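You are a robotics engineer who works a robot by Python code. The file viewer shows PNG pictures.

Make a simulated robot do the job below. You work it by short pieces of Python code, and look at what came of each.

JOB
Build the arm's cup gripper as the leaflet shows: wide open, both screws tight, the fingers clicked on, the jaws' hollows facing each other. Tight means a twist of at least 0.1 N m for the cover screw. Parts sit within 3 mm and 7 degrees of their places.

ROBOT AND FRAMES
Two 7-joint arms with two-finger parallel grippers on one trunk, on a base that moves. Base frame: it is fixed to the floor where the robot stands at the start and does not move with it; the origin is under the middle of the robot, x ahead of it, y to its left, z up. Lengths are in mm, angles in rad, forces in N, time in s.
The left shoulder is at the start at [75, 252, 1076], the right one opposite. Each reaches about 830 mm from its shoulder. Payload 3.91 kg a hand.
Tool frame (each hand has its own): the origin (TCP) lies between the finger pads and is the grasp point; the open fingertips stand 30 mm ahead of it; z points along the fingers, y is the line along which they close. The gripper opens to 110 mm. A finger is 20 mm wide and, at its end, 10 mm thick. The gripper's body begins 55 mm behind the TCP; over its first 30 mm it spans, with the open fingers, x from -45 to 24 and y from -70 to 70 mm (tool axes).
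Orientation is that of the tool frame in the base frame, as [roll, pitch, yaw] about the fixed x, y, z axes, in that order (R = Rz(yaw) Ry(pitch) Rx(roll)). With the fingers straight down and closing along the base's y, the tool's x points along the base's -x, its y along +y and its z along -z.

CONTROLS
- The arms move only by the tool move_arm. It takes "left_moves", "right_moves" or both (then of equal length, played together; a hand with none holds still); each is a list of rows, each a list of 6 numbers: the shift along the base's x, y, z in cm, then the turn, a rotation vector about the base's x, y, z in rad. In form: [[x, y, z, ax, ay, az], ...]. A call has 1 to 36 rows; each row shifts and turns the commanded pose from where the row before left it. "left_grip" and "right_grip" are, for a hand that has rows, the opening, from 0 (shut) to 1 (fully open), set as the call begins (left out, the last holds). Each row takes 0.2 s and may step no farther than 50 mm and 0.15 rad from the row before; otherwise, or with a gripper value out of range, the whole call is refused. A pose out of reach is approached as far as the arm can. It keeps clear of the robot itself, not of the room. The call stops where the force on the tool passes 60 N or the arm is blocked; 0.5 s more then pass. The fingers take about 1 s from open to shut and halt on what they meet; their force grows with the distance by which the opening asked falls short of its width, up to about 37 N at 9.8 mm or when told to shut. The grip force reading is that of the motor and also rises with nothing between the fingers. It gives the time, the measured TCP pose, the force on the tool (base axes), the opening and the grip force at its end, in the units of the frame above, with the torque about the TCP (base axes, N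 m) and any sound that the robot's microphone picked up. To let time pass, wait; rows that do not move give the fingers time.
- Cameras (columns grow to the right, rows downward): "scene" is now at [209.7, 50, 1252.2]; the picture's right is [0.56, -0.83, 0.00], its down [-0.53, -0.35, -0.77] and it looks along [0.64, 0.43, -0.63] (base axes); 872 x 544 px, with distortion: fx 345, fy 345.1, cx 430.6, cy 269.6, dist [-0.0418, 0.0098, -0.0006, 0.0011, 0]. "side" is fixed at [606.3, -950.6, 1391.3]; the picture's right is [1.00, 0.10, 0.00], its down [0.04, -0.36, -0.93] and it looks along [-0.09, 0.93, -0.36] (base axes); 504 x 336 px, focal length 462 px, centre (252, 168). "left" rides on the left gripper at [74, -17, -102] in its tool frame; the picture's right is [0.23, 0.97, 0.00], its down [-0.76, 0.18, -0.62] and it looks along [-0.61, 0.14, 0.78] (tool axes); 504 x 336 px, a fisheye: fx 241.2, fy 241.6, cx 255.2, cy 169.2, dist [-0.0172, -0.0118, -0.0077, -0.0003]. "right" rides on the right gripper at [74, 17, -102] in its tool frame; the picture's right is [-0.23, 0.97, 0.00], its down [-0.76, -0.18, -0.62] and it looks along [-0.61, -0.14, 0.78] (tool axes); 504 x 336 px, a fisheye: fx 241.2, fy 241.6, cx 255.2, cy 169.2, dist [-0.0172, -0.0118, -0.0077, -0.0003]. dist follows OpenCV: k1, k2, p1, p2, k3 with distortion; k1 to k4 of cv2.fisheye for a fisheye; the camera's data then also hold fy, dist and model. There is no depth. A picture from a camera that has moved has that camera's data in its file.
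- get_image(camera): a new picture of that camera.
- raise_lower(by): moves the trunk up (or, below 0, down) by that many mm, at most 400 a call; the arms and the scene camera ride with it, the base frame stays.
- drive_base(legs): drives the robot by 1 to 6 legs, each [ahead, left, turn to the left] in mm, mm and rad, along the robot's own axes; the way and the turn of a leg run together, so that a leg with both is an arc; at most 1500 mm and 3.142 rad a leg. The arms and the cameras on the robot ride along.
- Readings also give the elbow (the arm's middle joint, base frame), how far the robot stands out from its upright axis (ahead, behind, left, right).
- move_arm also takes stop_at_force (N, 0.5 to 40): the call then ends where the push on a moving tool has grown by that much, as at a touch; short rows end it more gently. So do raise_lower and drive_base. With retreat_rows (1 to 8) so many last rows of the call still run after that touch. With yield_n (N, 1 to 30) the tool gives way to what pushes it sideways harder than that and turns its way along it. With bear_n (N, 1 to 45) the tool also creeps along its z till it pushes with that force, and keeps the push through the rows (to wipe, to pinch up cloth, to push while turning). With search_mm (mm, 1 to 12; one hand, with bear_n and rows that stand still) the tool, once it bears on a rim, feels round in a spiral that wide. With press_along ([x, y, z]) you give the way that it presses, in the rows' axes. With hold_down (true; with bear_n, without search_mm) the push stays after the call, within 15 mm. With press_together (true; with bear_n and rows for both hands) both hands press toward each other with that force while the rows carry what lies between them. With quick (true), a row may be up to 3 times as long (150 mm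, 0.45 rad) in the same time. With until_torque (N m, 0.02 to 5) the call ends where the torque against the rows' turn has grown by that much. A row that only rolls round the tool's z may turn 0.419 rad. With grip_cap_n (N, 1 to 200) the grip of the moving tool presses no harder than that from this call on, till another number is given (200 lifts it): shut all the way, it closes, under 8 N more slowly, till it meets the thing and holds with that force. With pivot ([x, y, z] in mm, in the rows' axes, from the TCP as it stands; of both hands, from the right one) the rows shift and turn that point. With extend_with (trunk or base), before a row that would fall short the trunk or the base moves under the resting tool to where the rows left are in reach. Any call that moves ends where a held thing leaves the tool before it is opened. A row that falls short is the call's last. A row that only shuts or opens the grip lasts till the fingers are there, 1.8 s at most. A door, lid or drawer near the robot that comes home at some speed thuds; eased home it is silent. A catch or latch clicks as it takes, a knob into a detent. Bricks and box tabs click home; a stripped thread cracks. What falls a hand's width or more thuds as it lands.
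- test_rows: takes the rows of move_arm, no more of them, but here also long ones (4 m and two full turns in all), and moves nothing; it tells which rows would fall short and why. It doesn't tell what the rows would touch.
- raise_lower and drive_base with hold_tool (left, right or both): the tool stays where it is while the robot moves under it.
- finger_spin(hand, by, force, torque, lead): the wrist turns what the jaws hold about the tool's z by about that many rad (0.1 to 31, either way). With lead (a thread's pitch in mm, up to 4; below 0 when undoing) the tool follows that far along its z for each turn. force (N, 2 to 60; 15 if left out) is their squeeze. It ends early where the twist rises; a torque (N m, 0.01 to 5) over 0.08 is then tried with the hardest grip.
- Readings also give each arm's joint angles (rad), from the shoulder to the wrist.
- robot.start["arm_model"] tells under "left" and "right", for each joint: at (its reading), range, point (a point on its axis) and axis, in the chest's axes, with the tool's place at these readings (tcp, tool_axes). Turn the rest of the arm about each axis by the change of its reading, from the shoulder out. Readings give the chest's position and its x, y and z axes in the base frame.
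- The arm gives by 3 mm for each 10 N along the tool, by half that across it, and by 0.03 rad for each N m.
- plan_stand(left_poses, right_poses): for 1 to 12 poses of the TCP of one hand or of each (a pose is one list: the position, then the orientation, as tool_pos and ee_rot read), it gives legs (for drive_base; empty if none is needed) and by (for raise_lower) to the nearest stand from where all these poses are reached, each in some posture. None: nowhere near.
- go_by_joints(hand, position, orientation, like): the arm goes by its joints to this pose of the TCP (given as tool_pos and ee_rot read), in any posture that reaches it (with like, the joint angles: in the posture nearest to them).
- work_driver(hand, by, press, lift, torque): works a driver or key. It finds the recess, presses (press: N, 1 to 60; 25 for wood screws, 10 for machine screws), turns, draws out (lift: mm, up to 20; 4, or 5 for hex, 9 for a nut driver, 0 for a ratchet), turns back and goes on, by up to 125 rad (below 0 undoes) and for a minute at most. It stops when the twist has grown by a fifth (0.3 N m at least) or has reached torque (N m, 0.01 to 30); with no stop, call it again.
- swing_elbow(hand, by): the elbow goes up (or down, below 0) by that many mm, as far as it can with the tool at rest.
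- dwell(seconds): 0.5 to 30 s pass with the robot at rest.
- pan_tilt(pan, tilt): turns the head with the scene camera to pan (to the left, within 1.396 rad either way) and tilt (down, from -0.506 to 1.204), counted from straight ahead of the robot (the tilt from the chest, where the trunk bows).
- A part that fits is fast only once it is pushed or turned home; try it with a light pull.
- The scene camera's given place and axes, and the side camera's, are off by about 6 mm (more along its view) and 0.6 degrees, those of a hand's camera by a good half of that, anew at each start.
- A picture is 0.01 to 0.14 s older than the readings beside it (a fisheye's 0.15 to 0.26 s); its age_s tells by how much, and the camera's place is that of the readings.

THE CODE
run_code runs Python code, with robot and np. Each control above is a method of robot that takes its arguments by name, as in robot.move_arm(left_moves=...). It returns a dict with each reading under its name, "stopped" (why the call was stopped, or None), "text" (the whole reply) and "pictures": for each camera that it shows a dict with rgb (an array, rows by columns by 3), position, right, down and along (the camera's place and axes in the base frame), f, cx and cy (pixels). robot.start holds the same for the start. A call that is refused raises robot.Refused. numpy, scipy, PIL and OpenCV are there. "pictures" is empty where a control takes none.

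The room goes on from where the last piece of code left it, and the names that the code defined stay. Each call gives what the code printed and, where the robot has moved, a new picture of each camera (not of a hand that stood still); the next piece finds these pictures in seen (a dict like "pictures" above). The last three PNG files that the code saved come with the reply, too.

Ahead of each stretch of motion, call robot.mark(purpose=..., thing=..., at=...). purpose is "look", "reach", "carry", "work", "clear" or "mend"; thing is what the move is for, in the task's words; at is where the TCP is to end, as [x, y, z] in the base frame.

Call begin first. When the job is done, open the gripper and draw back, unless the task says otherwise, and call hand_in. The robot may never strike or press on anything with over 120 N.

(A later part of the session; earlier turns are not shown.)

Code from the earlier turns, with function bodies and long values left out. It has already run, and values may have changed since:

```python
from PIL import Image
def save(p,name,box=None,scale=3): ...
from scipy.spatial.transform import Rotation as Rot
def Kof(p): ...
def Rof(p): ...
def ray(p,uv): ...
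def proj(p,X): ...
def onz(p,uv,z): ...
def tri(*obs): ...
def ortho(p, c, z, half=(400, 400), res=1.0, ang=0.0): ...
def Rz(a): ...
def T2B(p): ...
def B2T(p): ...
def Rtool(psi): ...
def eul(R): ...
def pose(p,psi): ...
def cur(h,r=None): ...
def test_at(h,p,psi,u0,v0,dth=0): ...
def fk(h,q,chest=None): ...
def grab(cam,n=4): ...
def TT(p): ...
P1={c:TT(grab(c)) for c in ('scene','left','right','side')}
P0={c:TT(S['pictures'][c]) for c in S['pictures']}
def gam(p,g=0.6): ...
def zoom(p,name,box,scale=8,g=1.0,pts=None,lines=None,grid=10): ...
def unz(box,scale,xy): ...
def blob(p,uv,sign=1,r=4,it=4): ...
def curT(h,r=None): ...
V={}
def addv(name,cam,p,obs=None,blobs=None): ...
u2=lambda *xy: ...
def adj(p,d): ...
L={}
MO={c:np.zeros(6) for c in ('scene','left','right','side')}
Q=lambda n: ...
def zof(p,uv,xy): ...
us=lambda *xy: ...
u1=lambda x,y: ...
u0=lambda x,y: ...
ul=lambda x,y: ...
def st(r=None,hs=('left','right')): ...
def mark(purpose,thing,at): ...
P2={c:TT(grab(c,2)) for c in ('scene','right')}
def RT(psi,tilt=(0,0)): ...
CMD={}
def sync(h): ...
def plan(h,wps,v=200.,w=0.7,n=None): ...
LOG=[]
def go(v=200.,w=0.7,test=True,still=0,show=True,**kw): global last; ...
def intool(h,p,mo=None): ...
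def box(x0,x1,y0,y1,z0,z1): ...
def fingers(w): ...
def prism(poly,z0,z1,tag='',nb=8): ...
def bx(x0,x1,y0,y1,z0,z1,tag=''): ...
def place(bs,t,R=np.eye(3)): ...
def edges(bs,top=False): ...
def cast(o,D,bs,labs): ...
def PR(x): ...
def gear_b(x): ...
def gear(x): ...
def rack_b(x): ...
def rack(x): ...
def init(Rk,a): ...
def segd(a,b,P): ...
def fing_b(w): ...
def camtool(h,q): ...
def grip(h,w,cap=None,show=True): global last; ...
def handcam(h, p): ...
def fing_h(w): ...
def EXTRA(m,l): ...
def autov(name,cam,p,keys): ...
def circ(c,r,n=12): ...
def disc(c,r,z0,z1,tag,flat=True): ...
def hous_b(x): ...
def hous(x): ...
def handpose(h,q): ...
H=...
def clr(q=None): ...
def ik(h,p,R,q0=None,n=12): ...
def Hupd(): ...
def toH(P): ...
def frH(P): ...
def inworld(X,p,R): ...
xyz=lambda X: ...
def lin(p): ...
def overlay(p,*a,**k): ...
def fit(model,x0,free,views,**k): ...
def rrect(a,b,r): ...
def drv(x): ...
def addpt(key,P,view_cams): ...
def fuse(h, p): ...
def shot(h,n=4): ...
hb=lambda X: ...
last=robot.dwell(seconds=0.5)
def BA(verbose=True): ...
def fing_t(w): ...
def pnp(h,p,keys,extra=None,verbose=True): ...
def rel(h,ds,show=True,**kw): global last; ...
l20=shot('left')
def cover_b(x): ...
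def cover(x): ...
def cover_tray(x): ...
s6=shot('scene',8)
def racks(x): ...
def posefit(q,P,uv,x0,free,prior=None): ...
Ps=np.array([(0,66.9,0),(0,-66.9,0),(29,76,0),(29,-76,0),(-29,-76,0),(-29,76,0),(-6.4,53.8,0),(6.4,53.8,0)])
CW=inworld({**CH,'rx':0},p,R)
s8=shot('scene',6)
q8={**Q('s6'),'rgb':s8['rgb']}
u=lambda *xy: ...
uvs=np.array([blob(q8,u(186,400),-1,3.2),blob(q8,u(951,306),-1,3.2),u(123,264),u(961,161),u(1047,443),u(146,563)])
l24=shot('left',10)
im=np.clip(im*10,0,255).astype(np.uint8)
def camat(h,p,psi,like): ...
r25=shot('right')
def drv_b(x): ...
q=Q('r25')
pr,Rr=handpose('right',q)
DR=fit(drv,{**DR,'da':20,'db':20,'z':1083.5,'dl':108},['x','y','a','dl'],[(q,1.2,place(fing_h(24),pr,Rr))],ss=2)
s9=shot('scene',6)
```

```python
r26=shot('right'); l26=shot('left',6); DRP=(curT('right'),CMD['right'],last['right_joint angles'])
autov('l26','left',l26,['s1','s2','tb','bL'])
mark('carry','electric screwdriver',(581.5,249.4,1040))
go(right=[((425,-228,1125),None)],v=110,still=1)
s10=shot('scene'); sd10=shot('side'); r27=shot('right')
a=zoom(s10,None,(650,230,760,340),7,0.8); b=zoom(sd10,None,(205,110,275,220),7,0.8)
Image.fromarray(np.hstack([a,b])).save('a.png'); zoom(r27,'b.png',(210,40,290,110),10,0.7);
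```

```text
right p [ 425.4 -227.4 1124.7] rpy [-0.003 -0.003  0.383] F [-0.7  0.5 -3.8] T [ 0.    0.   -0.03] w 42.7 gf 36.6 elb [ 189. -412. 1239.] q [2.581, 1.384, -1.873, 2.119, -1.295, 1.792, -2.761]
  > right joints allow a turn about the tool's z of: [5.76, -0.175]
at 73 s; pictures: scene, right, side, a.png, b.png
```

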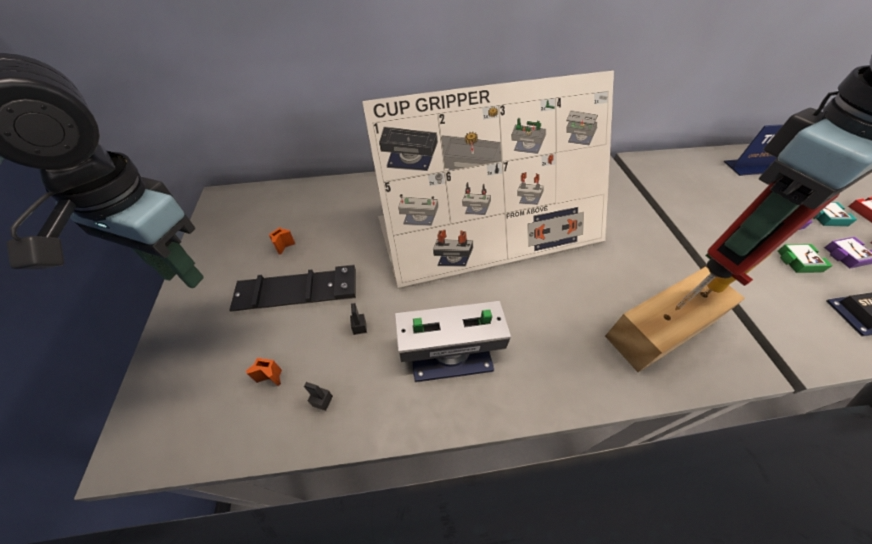

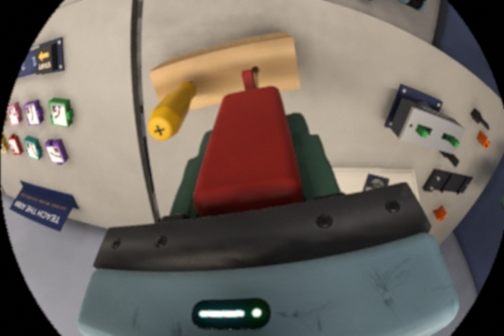

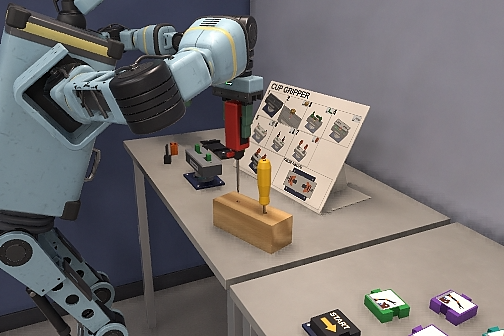

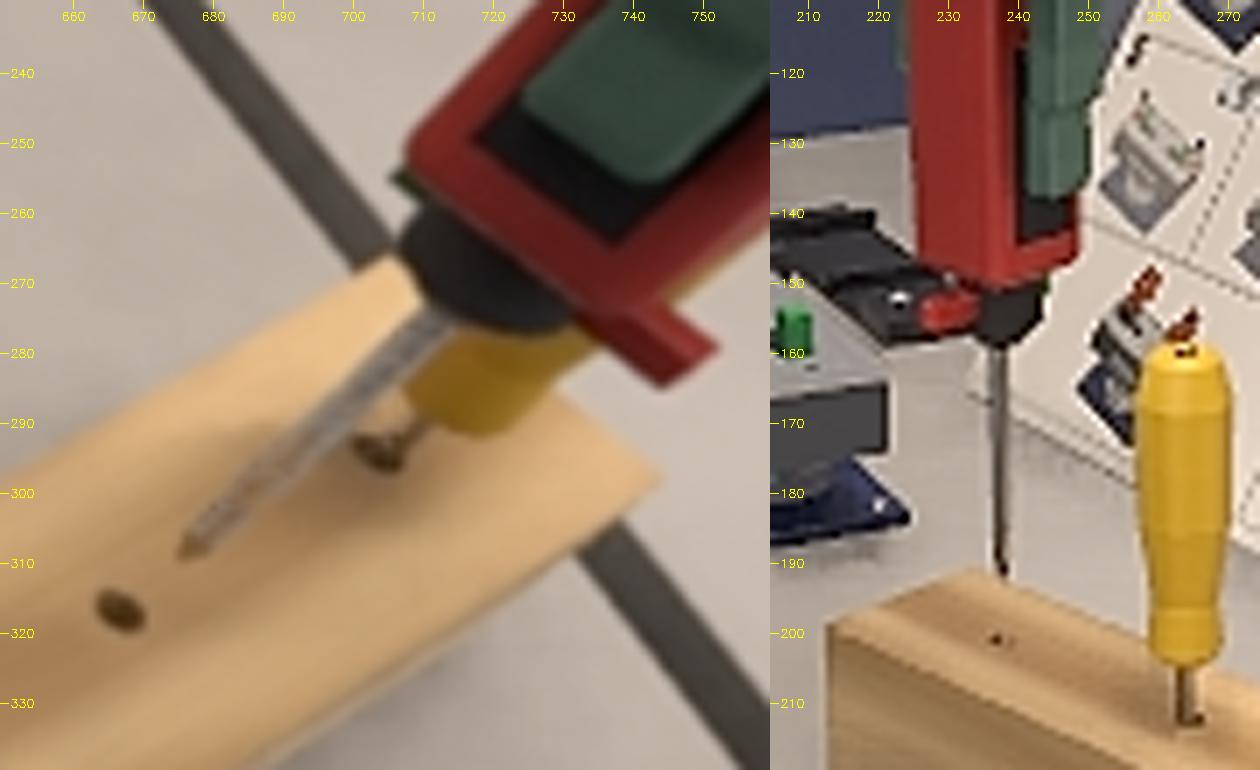

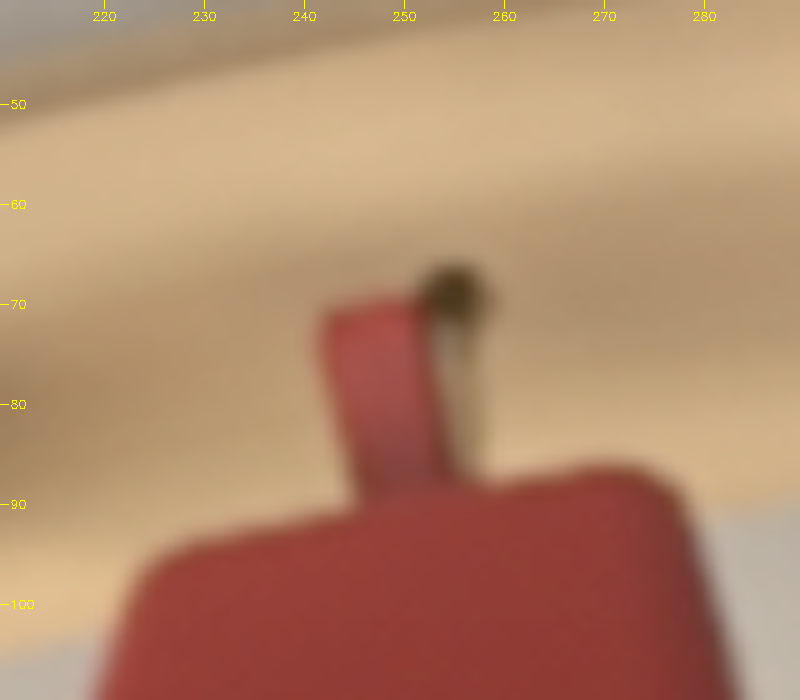

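```python
autov('s10','scene',s10,['bL','bR','s1','s2','tb'])
addv('s10','scene',s10,None,dict(dhole=(unz((650,230),7,(120,610)),-1,5)))
addv('r27','right',r27,dict(dhole=(255,69.3)))
BA(['s10','l26','r27']); Hupd(); print(L['dhole'],L['s1'],L['s2'])
pr,Rr=handpose('right',Q('r27')); tipuv=unz((650,230),7,(177,560))
tp=zof(Q('s10'),tipuv,pr); print(pr,tp,(tp-pr)@Rr)
TL=pr[2]-tp[2]
assert 170<TL<185
mark('carry','electric screwdriver',(L['s1'][0],L['s1'][1],880+TL+5))
go(right=[((440,-170,1160),None),((520,90,1170),None),((575,235,1120),None),((L['s1'][0],L['s1'][1],880+TL+14),None)],v=200,still=2)
r28=shot('right',6); l28=shot('left',6); s11=shot('scene',6); sd11=shot('side')
def around(q,P,n=25,scale=10,g=0.7,**k):
    uv=proj(q,P).round().astype(int); Hh,W=q['rgb'].shape[:2]; x=int(np.clip(uv[0],n,W-n)); y=int(np.clip(uv[1],n,Hh-n))
    return zoom(q,None,(x-n,y-n,x+n,y+n),scale,g,**k)
def trio(P,qs,name,**k): Image.fromarray(np.hstack([around(q,P,**k) for q in qs])).save(name)
qr=adj(r28,MO['right']); pr,Rr=handpose('right',qr); tip=pr+Rr@[0,0,-TL]; print(pr,tip)
trio(L['s1']+[0,0,8],[qr,adj(l28,MO['left']),adj(s11,MO['scene'])],'a.png',pts=[tip,L['s1'],L['s2'],L['tb']])
```

```text
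l26 rms 0.11 [ 0.  -0.1  0.2] [-0.2  0.2  0.5] []
s10 rms 0.09 [-0.  -0.   0.3] [-0.2  0.  -0.8] []
r27 rms 0.13 [-0.  -0.3 -0.1] [ 0.6 -0.  -0. ] []
scene [ 1.3 -2.4  0.4] [-1.4 -0.2 -5.4]
left [-0.5  2.8  4.5] [-2.1 -4.4 -0.8]
right [ 1.1 -1.  -3. ] [-2.1 -3.8 -0.3]
H [450.582  86.848 932.512] 0.008204498886266398
[ 426.061 -228.156  928.655] [581.658 249.497 878.357] [615.594 249.661 878.364]
[ 424.642 -227.849 1124.783] [ 425.382 -227.445  950.436] [   0.391    0.211 -174.349]
right p [ 583.5  248.  1067.2] rpy [-0.002 -0.003  0.383] F [ 0.4 -0.  -3.6] T [ 0.   -0.01  0.01] w 42.7 gf 36.9 elb [ 421.  -17. 1274.] q [2.211, -0.134, -1.827, 1.014, -1.182, 1.477, -2.414]
  > left_mean force: [-0.21, -0.12, 0.02]
  > right_mean force: [-0.15, 0.23, -3.4]
  > right joints allow a turn about the tool's z of: [2.618, -0.524]
[ 583.188  248.082 1066.821] [583.736 248.181 892.475]
at 77 s; pictures: scene, right, side, a.png
```

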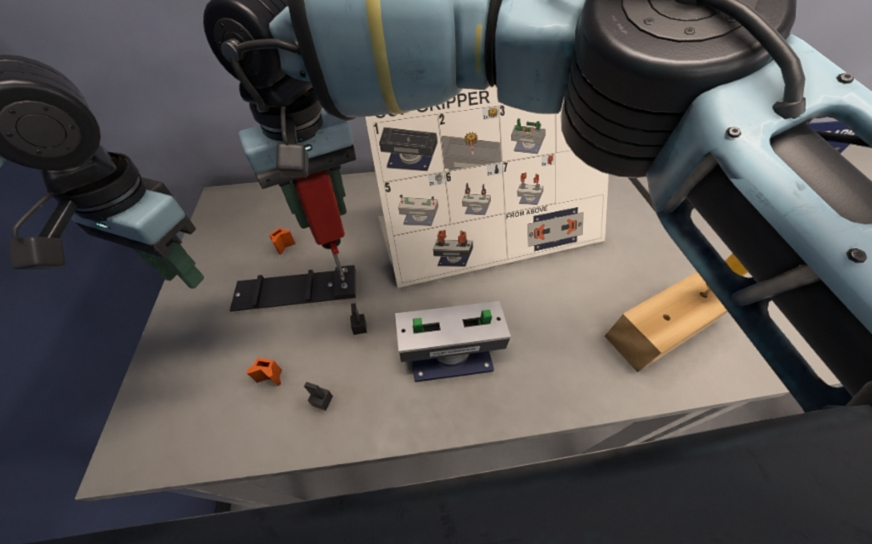

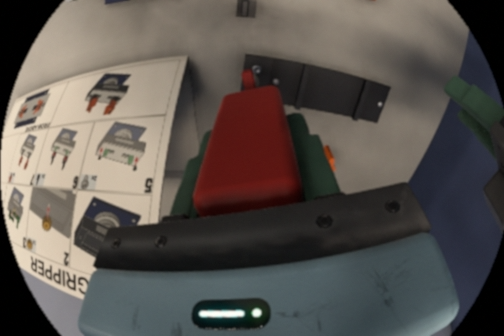

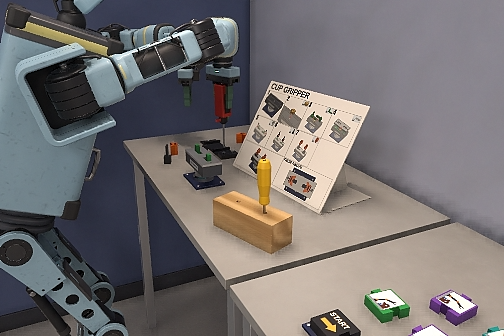

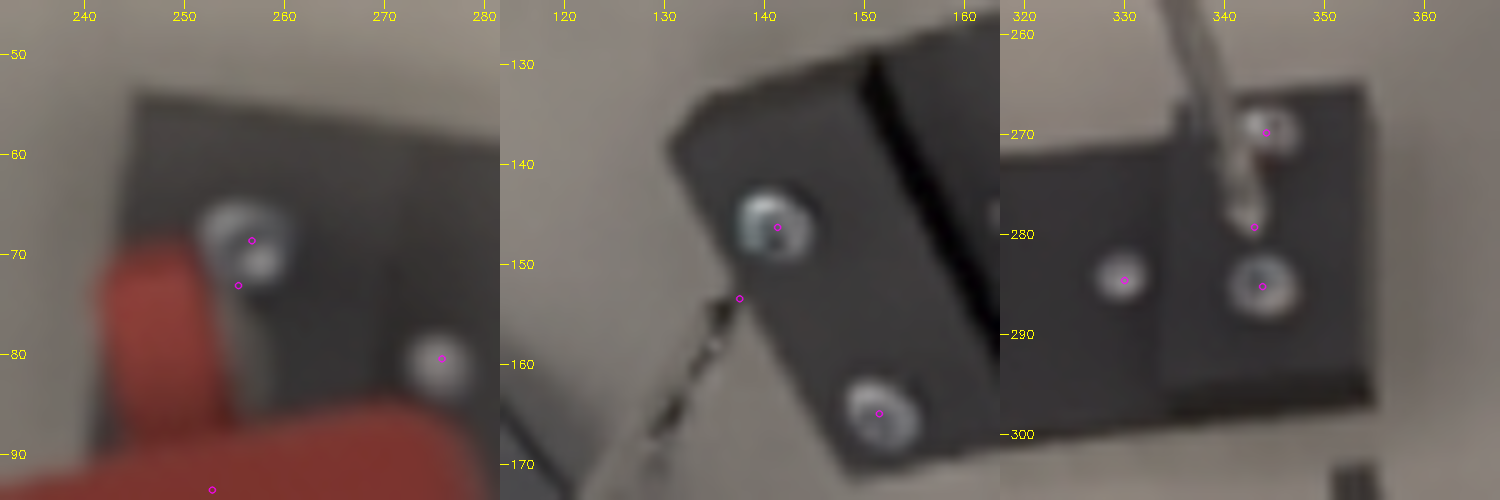

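```python
TL=175.
CMD['right']=(np.array([582.8,248.2,891.6+TL]),CMD['right'][1])   # here x, y stand for the bit's tip
go(right=[((581.6,249.6,885+TL),None)],v=30,show=False)
mark('work','first cover screw',(581.6,249.5,897+TL))
last=robot.work_driver(hand='right',by=1.0,press=6,lift=20); st(last,['right']); print(last['time_s'])
r29=shot('right',6); l29=shot('left',6); s12=shot('scene',6); sd12=shot('side')
qr=adj(r29,MO['right']); pr,Rr=handpose('right',qr); tip=pr+Rr@[0,0,-TL]; print(pr,tip)
trio(L['s1']+[0,0,12],[qr,adj(l29,MO['left']),adj(s12,MO['scene'])],'a.png',pts=[tip,L['s1'],L['s2'],L['tb']])
trio(L['s1']+[0,0,12],[sd12],'b.png')
```

```text
STOPPED: nothing hangs on the bit
right p [ 584.6  252.7 1090.3] rpy [-0.002 -0.007  0.384] F [ 0.6 -0.1 -3.3] T [-0.01 -0.01  0.  ] w 42.6 gf 36.4 elb [ 415.   -7. 1280.] q [2.22, -0.15, -1.768, 0.967, -1.206, 1.538, -2.426]
  > left_mean force: [-0.05, -0.06, 0.1]
  > right_mean force: [-0.12, -0.04, -3.07]
  > turned: 0.0
  > stopped: nothing hangs on the bit
147.8
[ 584.34   253.36  1090.519] [585.546 253.651 915.524]
at 148 s; pictures: scene, right, side, a.png, b.png
```

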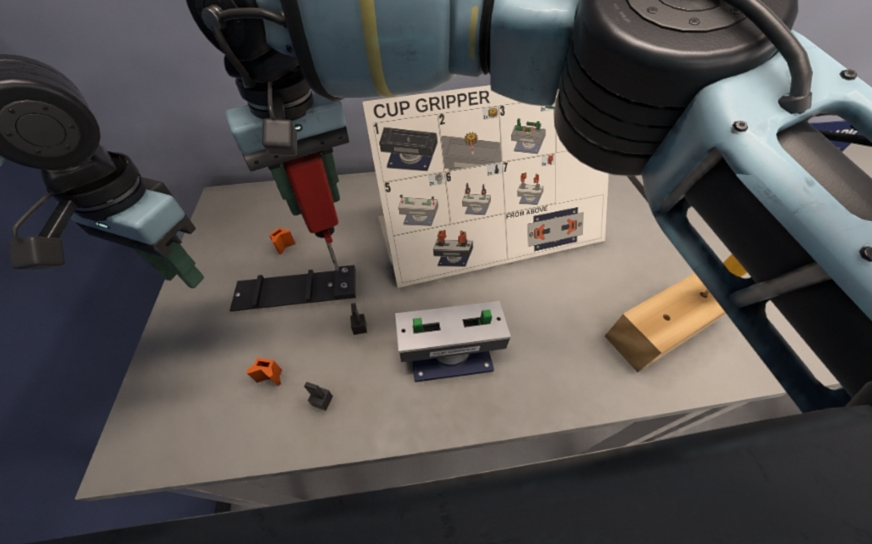

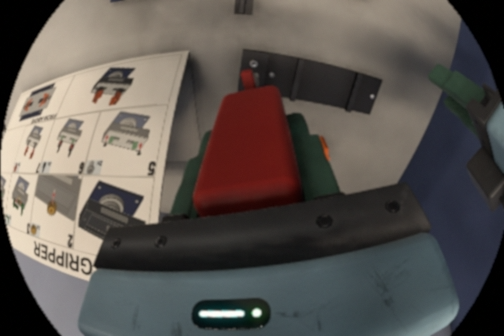

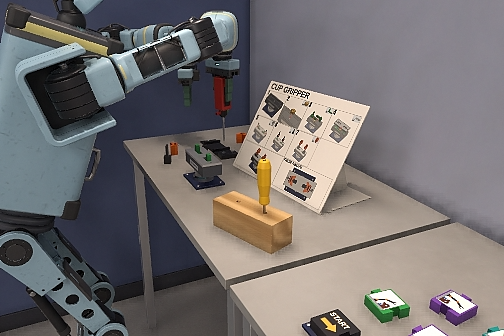

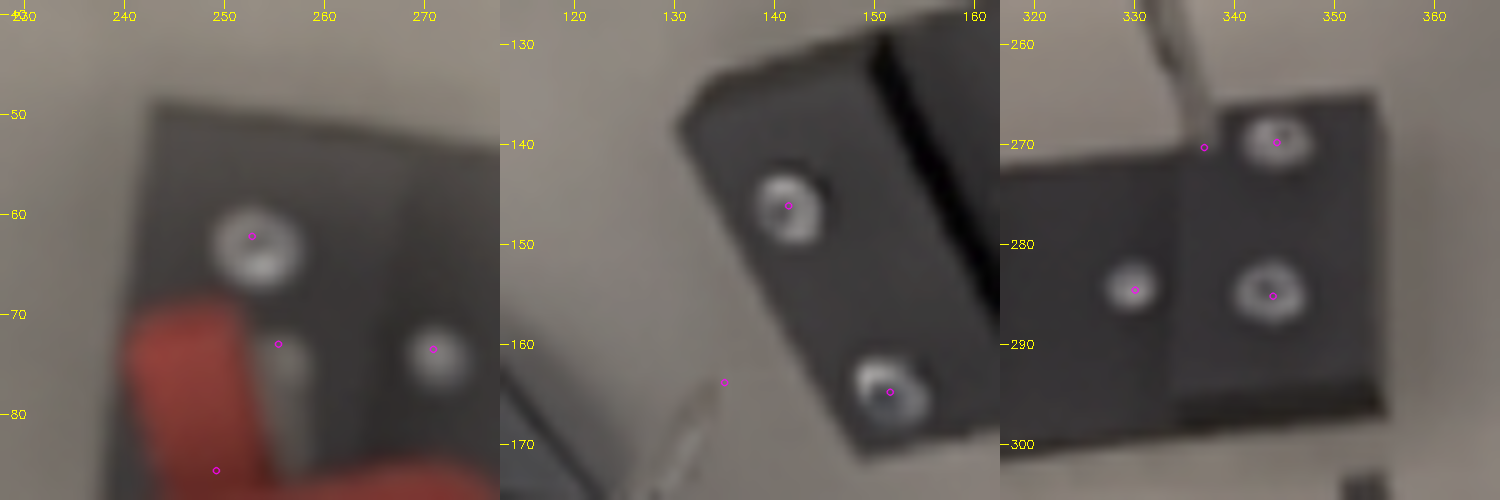

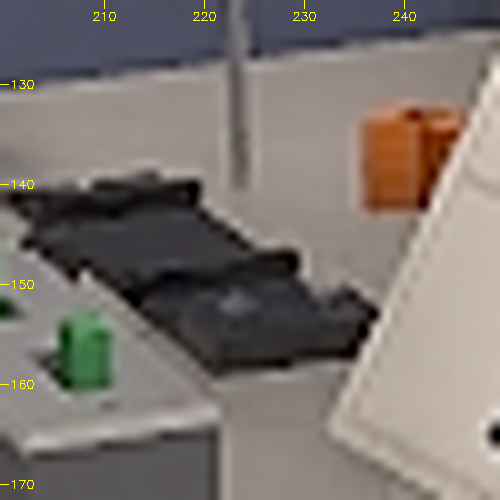

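```python
print(last['text'])
r29=shot('right',12); l29=shot('left',12); s12=shot('scene',12)
autov('r29','right',r29,['s1','tb']); autov('l29','left',l29,['s1','s2','tb','bL']); autov('s12','scene',s12,['s1','s2','tb','bL','bR'])
BA(['r29','l29','s12']); Hupd(); print(L['s1'],L['s2'],L['tb'])
for n in V:
    if 's1' in V[n]['obs']: print(n,(proj(Q(n),L['s1'])-V[n]['obs']['s1'][0]).round(2),end='; ')
qs=[Q('r29'),Q('l29'),Q('s12')]
pr,Rr=handpose('right',qs[0]); tip=pr+Rr@[0,0,-TL]; print(pr,tip)
trio(tip+[0,0,15],qs,'a.png',lines=[(tip,pr)],g=1.0)
Image.fromarray(np.hstack([zoom(r,None,(235,60,285,110),8,0.8) for r in (r26,r28,r29)])).save('b.png')
Image.fromarray(np.hstack([around(Q(n),L['s1'],n=10,scale=15,g=0.8,pts=[L['s1']]) for n in ('s1','l1','r7','l14','r29')])).save('c.png')
```

```text
time_s: 147.8
left_tool_pos: [226.6, 636.1, 1040.9]
left_ee_rot: [-3.141, -0.002, -3.046]
left_contact_force: [0.1, 0.2, -0.3]
left_mean force: [-0.05, -0.06, 0.1]
left_torque: [-0.03, 0.02, -0.01]
left_width: 28.4
left_finger_force: 0.1
left_joint angles: [2.079, 0.918, -1.641, 1.888, 1.67, -1.588, 0.506]
left_elbow: [-66.7, 730.7, 1221.7]
right_tool_pos: [370.7, 517.9, 1090.3]
right_ee_rot: [-3.14, 0.007, -2.216]
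right_contact_force: [0.6, 0.2, -3.3]
right_mean force: [-0.12, -0.04, -3.07]
right_torque: [0.0, -0.01, 0.0]
right_width: 42.6
right_finger_force: 36.4
right_joint angles: [2.22, -0.15, -1.768, 0.967, -1.206, 1.538, -2.426]
right_elbow: [359.4, 207.9, 1280.5]
trunk travel left (down, up): [-450.0, 65.0]
robot x, y, heading: [-33.2, 165.5, 0.563]
stands out: [580.0, 280.0, 567.0, 315.0]
chest position: [-9.7, 179.3, 1198.2]
chest axes: [[0.7936, 0.4956, -0.353], [-0.5297, 0.8482, 0.0], [0.2994, 0.187, 0.9356]]
head pan, tilt: [-0.15, 0.902]
turned: 0.0
stopped: nothing hangs on the bit
r29 rms 0.25 [-0.2 -0.5 -0.2] [ 0.8 -0.3 -0. ] []
l29 rms 0.47 [ 0.2  0.2 -0. ] [-0.5  0.3  0.3] []
s12 rms 0.11 [-0.  -0.   0.3] [-0.1  0.1 -0.4] []
scene [ 1.2 -2.6  0.2] [-1.9 -0.  -5.1]
left [-0.4  2.8  4.3] [-2.  -4.4 -0.5]
right [ 1.1 -1.  -3.3] [-1.4 -4.2  0. ]
H [450.413  86.934 932.644] 0.007703385634425519
[581.944 249.736 878.173] [615.466 249.694 878.207] [598.1   277.64  862.373]
s1 [ 0.12 -0.05]; l1 [0.25 0.04]; r1 [ 0.07 -0.04]; s0 [ 0.05 -0.13]; r6 [-0.01  0.13]; r2 [-0.08  0.26]; s2 [0.08 0.25]; r7 [-0.1   0.15]; r10 [0.47 0.79]; s3 [0.07 0.16]; l26 [0.19 0.06]; s10 [-0.05  0.08]; r29 [ 0.03 -0.44]; l29 [-0.39 -0.19]; s12 [-0.01  0.09]; [ 583.755  253.036 1090.321] [584.823 253.253 915.324]
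at 148 s; pictures: a.png, b.png, c.png
```

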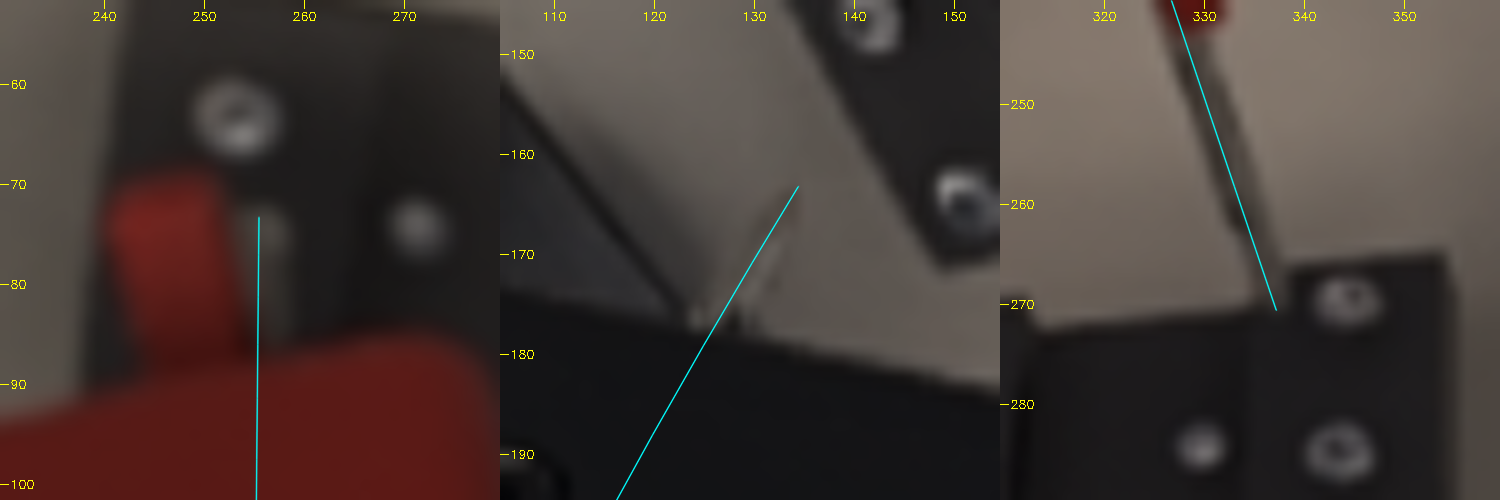

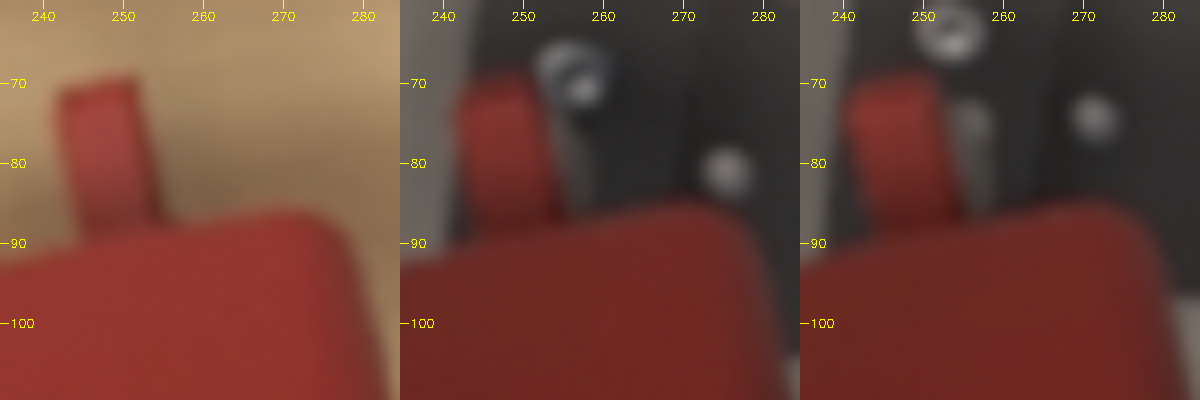

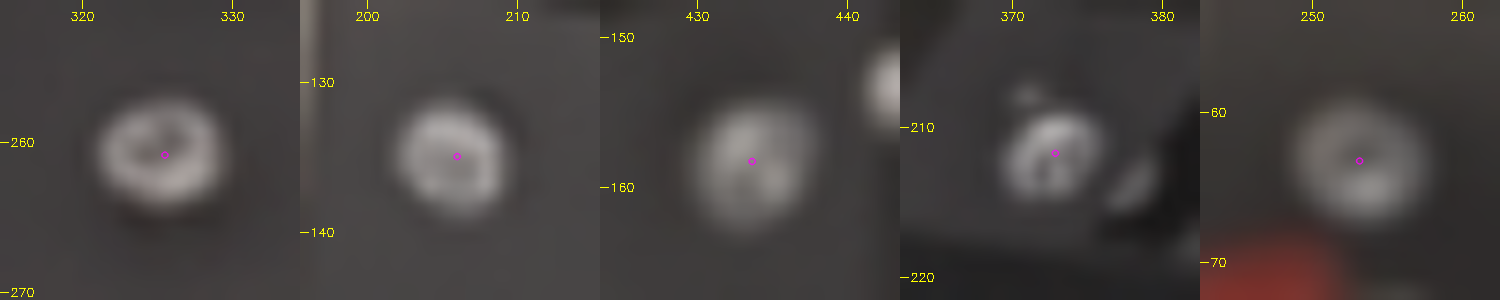

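```python
st(LOG[-1][1],['right']); print(LOG[-1][0]['right'][0],B2T(fk('right',LOG[-1][1]['right_joint angles'])[0]))
print(B2T(fk('right',last['right_joint angles'])[0]))
Image.fromarray(np.hstack([around(q,L['s1'],n=16,scale=12,g=0.6,pts=[L['s1']]) for q in (Q('l0'),adj(l20,MO['left']),Q('s0'),Q('r11'))])).save('a.png')
Image.fromarray(np.hstack([zoom(q,None,(210,138,240,162),14,0.7) for q in (P1['side'],sd11,shot('side',10))])).save('b.png')
print('holder top',zof(Q('s1'),unz((110,180),5,(1145,455)),L['trR']))
```

```text
right p [ 581.5  251.3 1061. ] rpy [-0.003 -0.003  0.383] F [ 0.7  1.1 -3.1] T [0.05 0.03 0.02] w 42.7 gf 36.4 elb [ 424.  -11. 1272.] q [2.201, -0.14, -1.831, 1.016, -1.189, 1.466, -2.409]
  > right joints allow a turn about the tool's z of: [2.443, -0.524]
[ 581.6  249.6 1060. ] [ 581.639  251.096 1060.143]
[ 584.307  252.37  1089.796]
holder top [566.793 232.669 873.237]
at 148 s; pictures: a.png, b.png
```

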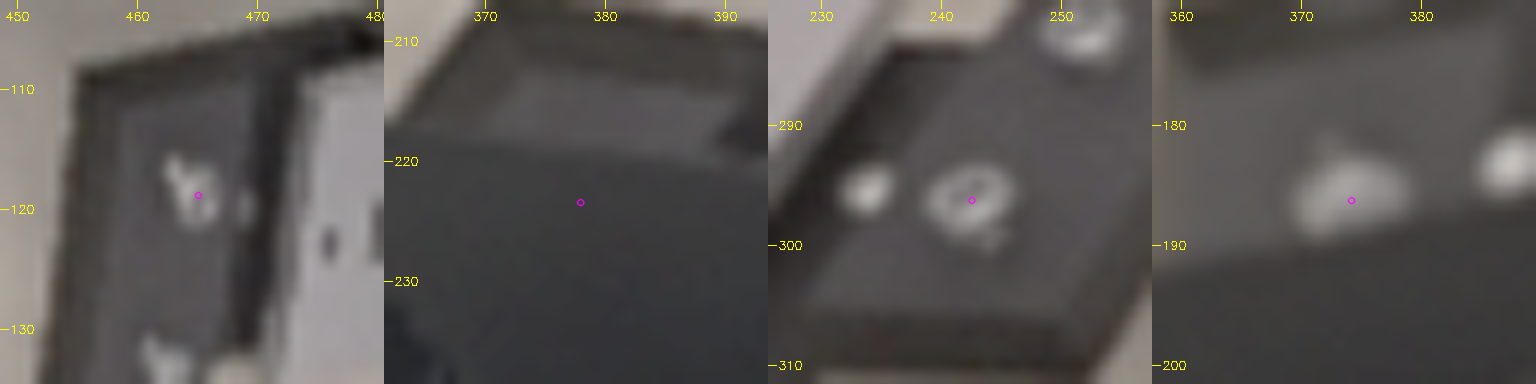

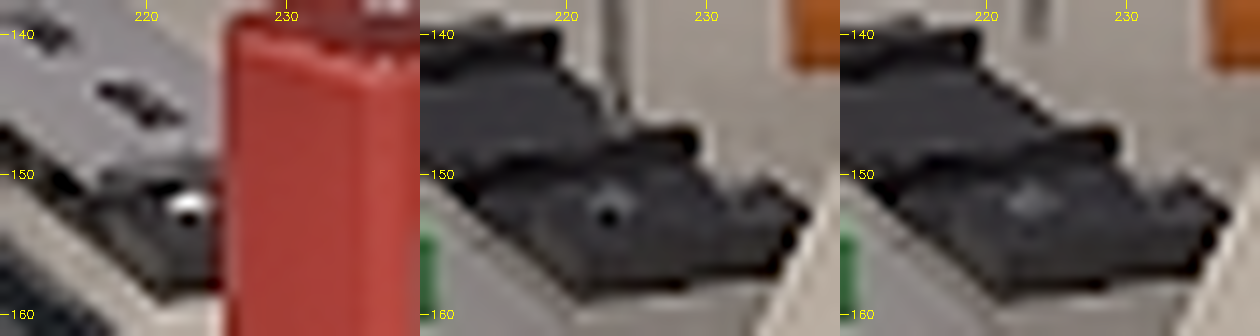

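```python
CMD['right']=(np.array([584.8,253.3,1090.3]),RT(0.384,(0.001,-0.006)))
mark('mend','first cover screw',(582,249.7,884+TL))
go(right=[((582.3,250.2,895+TL),RT(0.384)),((582,249.7,884+TL),None)],v=60,still=2)
def look(P,name='a.png',n=18,scale=14,keys={'right':['tb'],'left':['tb','s2'],'scene':['tb','bL','bR']}):
    global qs,pr,Rr,tip
    qs=[pnp(h,shot(h,8),keys[h],verbose=False) for h in ('right','left','scene')]
    pr,Rr=handpose('right',qs[0]); tip=pr+Rr@TIP; print('hand',pr,'tip',tip,'fk',B2T(fk('right',last['right_joint angles'])[0]))
    Image.fromarray(np.vstack([np.hstack([around(q,P,n=n,scale=scale,g=0.7,**k) for q in qs]) for k in ({},dict(pts=[P],lines=[(tip,pr)]))])).save(name)
TIP=np.array([0,0,-TL]); look(L['s1'])
```

```text
right p [ 581.6  247.2 1059.9] rpy [0.002 0.002 0.385] F [ 0.   0.4 -3.7] T [ 0.01 -0.01 -0.01] w 42.6 gf 36.5 elb [ 425.  -21. 1267.] q [2.176, -0.122, -1.789, 1.031, -1.232, 1.489, -2.396]
  > left_mean force: [-0.09, -0.2, -0.14]
  > right_mean force: [0.08, 0.2, -3.4]
  > right joints allow a turn about the tool's z of: [3.316, -0.524]
hand [ 581.052  247.659 1059.226] tip [580.634 247.915 884.226] fk [ 580.888  247.573 1058.836]
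at 149 s; pictures: scene, right, side, a.png
```

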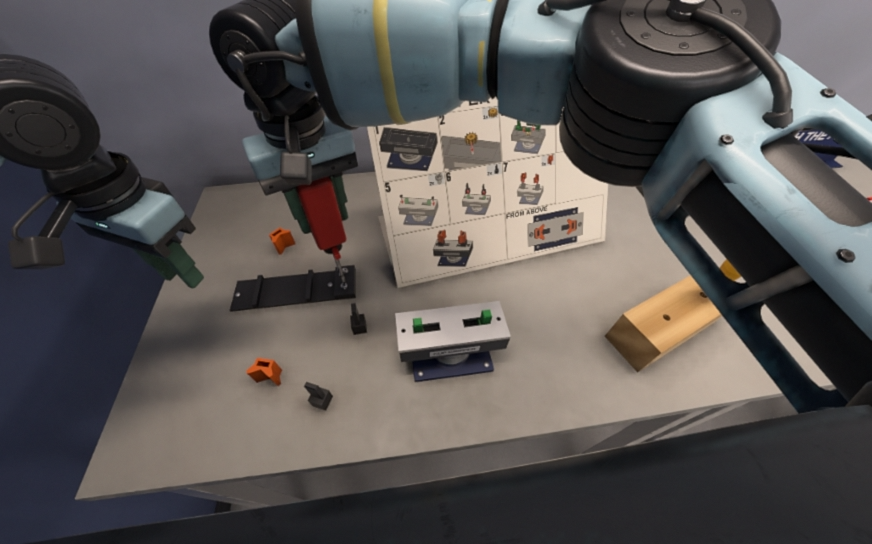

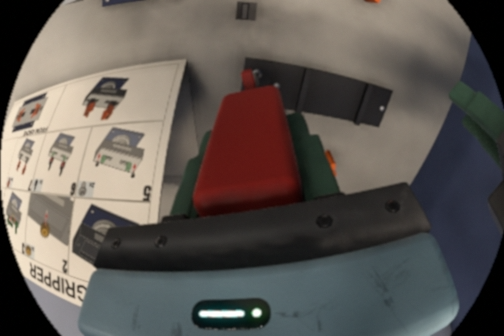

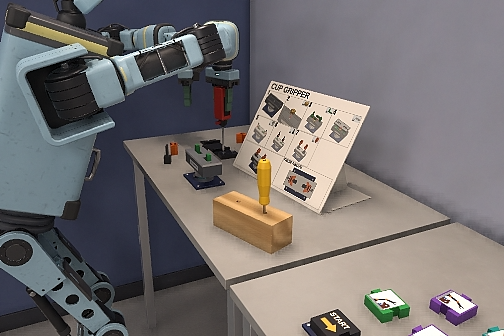

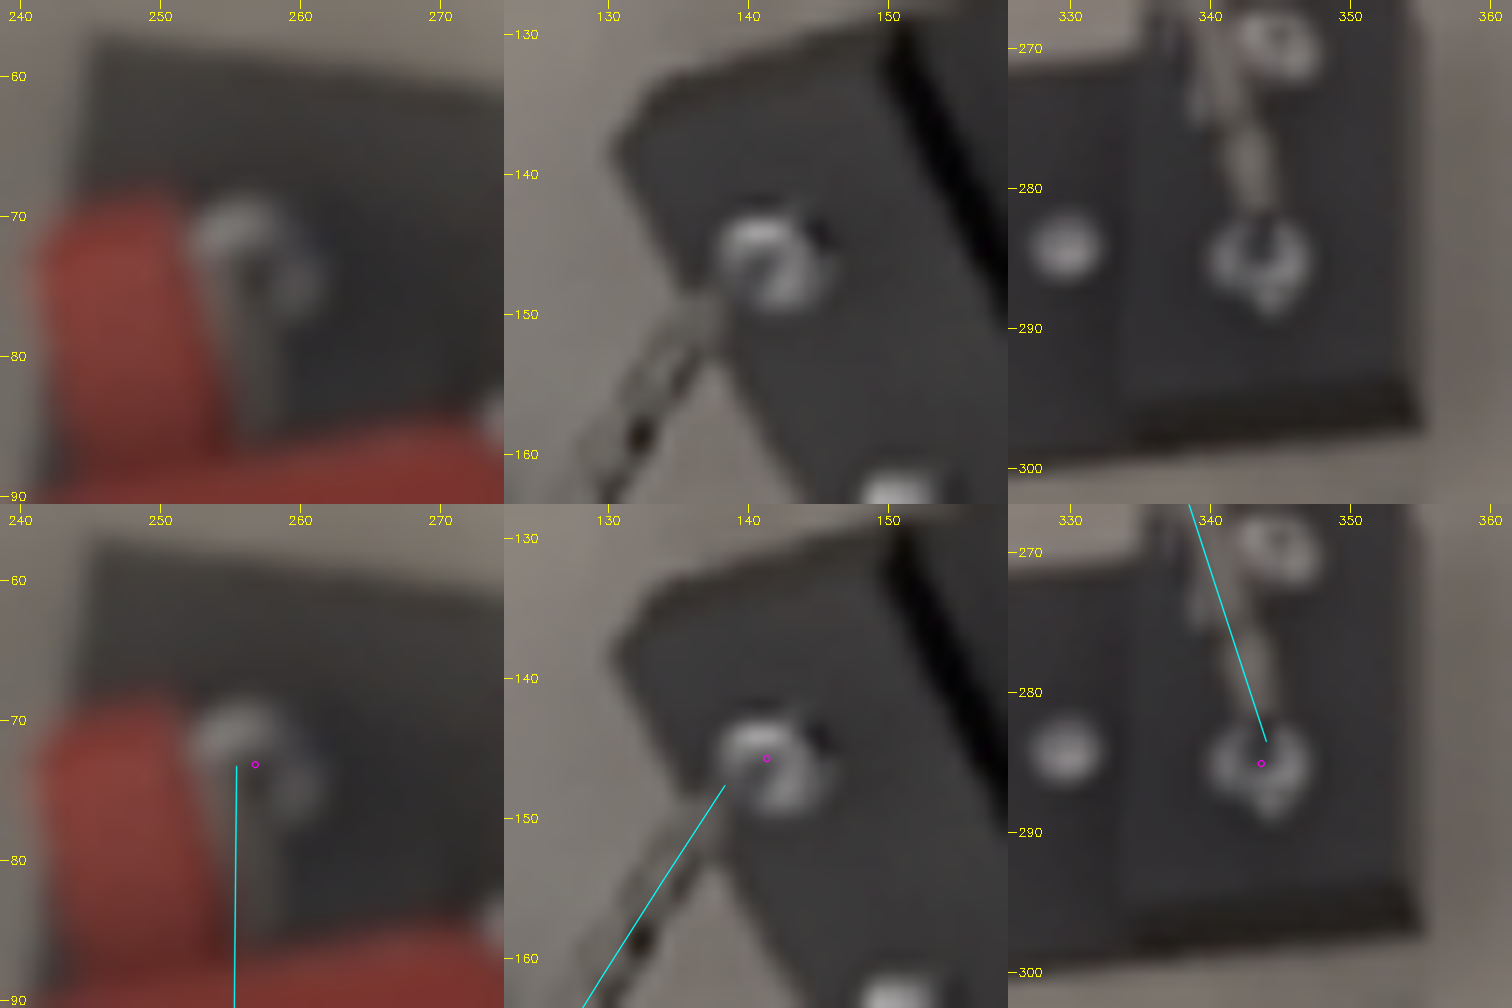

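```python
rel('right',[(0.9,1.2,-1.5),(0,0,0),(0,0,0)])
rel('right',[(0,0,0)]*6,bear_n=4)
look(L['s1'])
```

```text
right p [ 582.8  249.5 1058.3] rpy [0.002 0.002 0.385] F [-0.8  0.  -2.9] T [ 0.02 -0.   -0.04] w 42.6 gf 36.6 elb [ 424.  -16. 1264.] q [2.173, -0.129, -1.791, 1.019, -1.232, 1.489, -2.4]
  > left_mean force: [-0.16, 0.3, 0.17]
  > right_mean force: [0.18, 0.15, -3.25]
  > right joints allow a turn about the tool's z of: [3.316, -0.524]
right p [ 582.4  250.1 1051.9] rpy [0.002 0.    0.385] F [-0.2  0.1  2.5] T [-0.01 -0.03 -0.01] w 42.1 gf 35.9 elb [ 424.  -16. 1263.] q [2.161, -0.131, -1.796, 1.019, -1.241, 1.477, -2.4]
  > left_mean force: [0.1, -0.04, -0.12]
  > right_mean force: [-0.14, 0.08, -2.66]
  > right joints allow a turn about the tool's z of: [3.491, -0.524]
hand [ 582.238  249.839 1051.689] tip [582.189 250.193 876.69 ] fk [ 582.288  249.907 1050.651]
at 151 s; pictures: scene, right, side, a.png
```

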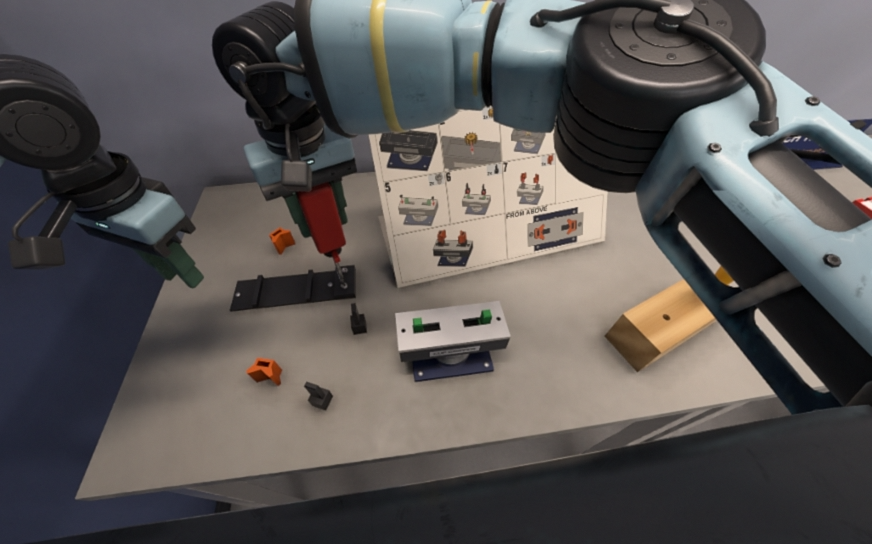

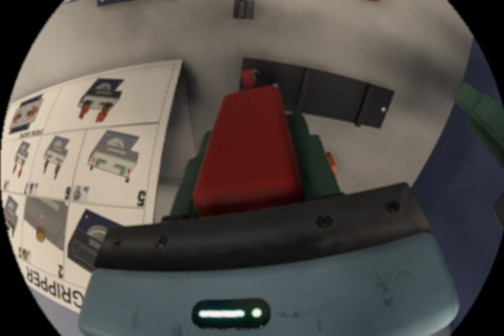

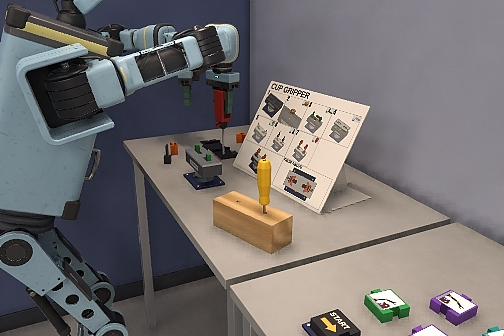

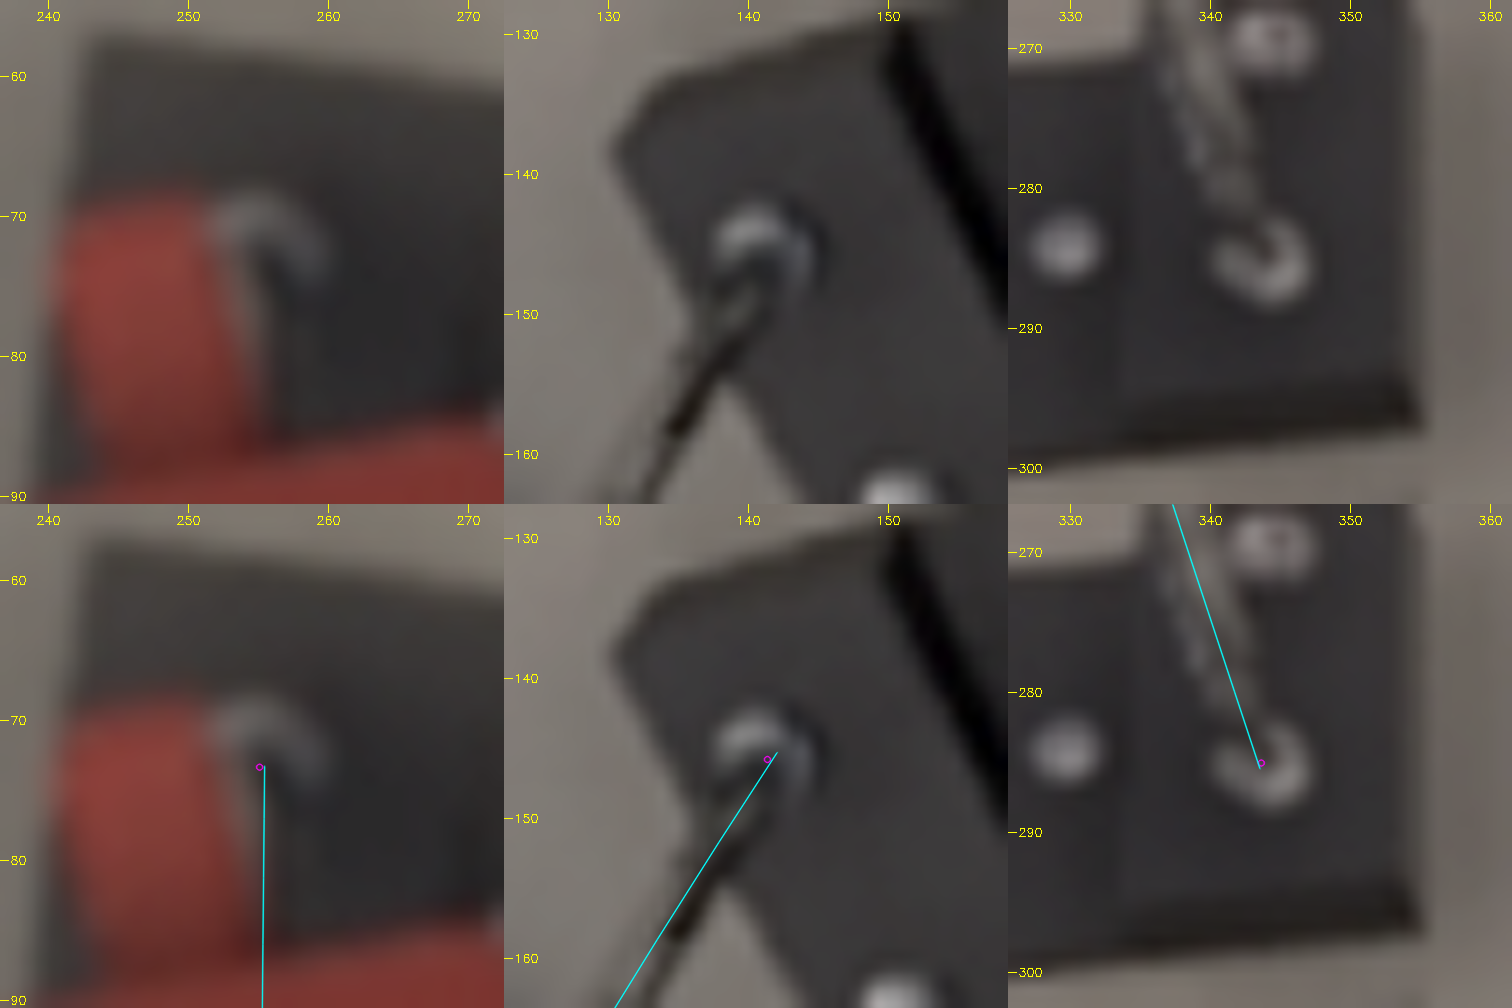

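```python
mark('carry','first cover screw',(582.3,250,1078))
rel('right',[(0,0,2),(0,0,3),(0,0,4),(0,0,5),(0,0,6),(0,0,6),(0,0,0),(0,0,0)])
look(L['s1']+[0,0,12])
```

```text
right p [ 582.4  249.4 1074.9] rpy [0.002 0.002 0.385] F [ 0.2 -0.5 -3.9] T [ 0.    0.02 -0.01] w 42.1 gf 36.7 elb [ 421.  -15. 1269.] q [2.194, -0.133, -1.77, 1.002, -1.223, 1.52, -2.41]
  > left_mean force: [0.27, -0.51, 0.32]
  > right_mean force: [0.16, -0.29, -3.27]
  > right joints allow a turn about the tool's z of: [3.316, -0.524]
hand [ 582.287  249.7   1075.106] tip [581.828 249.735 900.106] fk [ 581.85   249.532 1074.521]
at 153 s; pictures: scene, right, side, a.png
```

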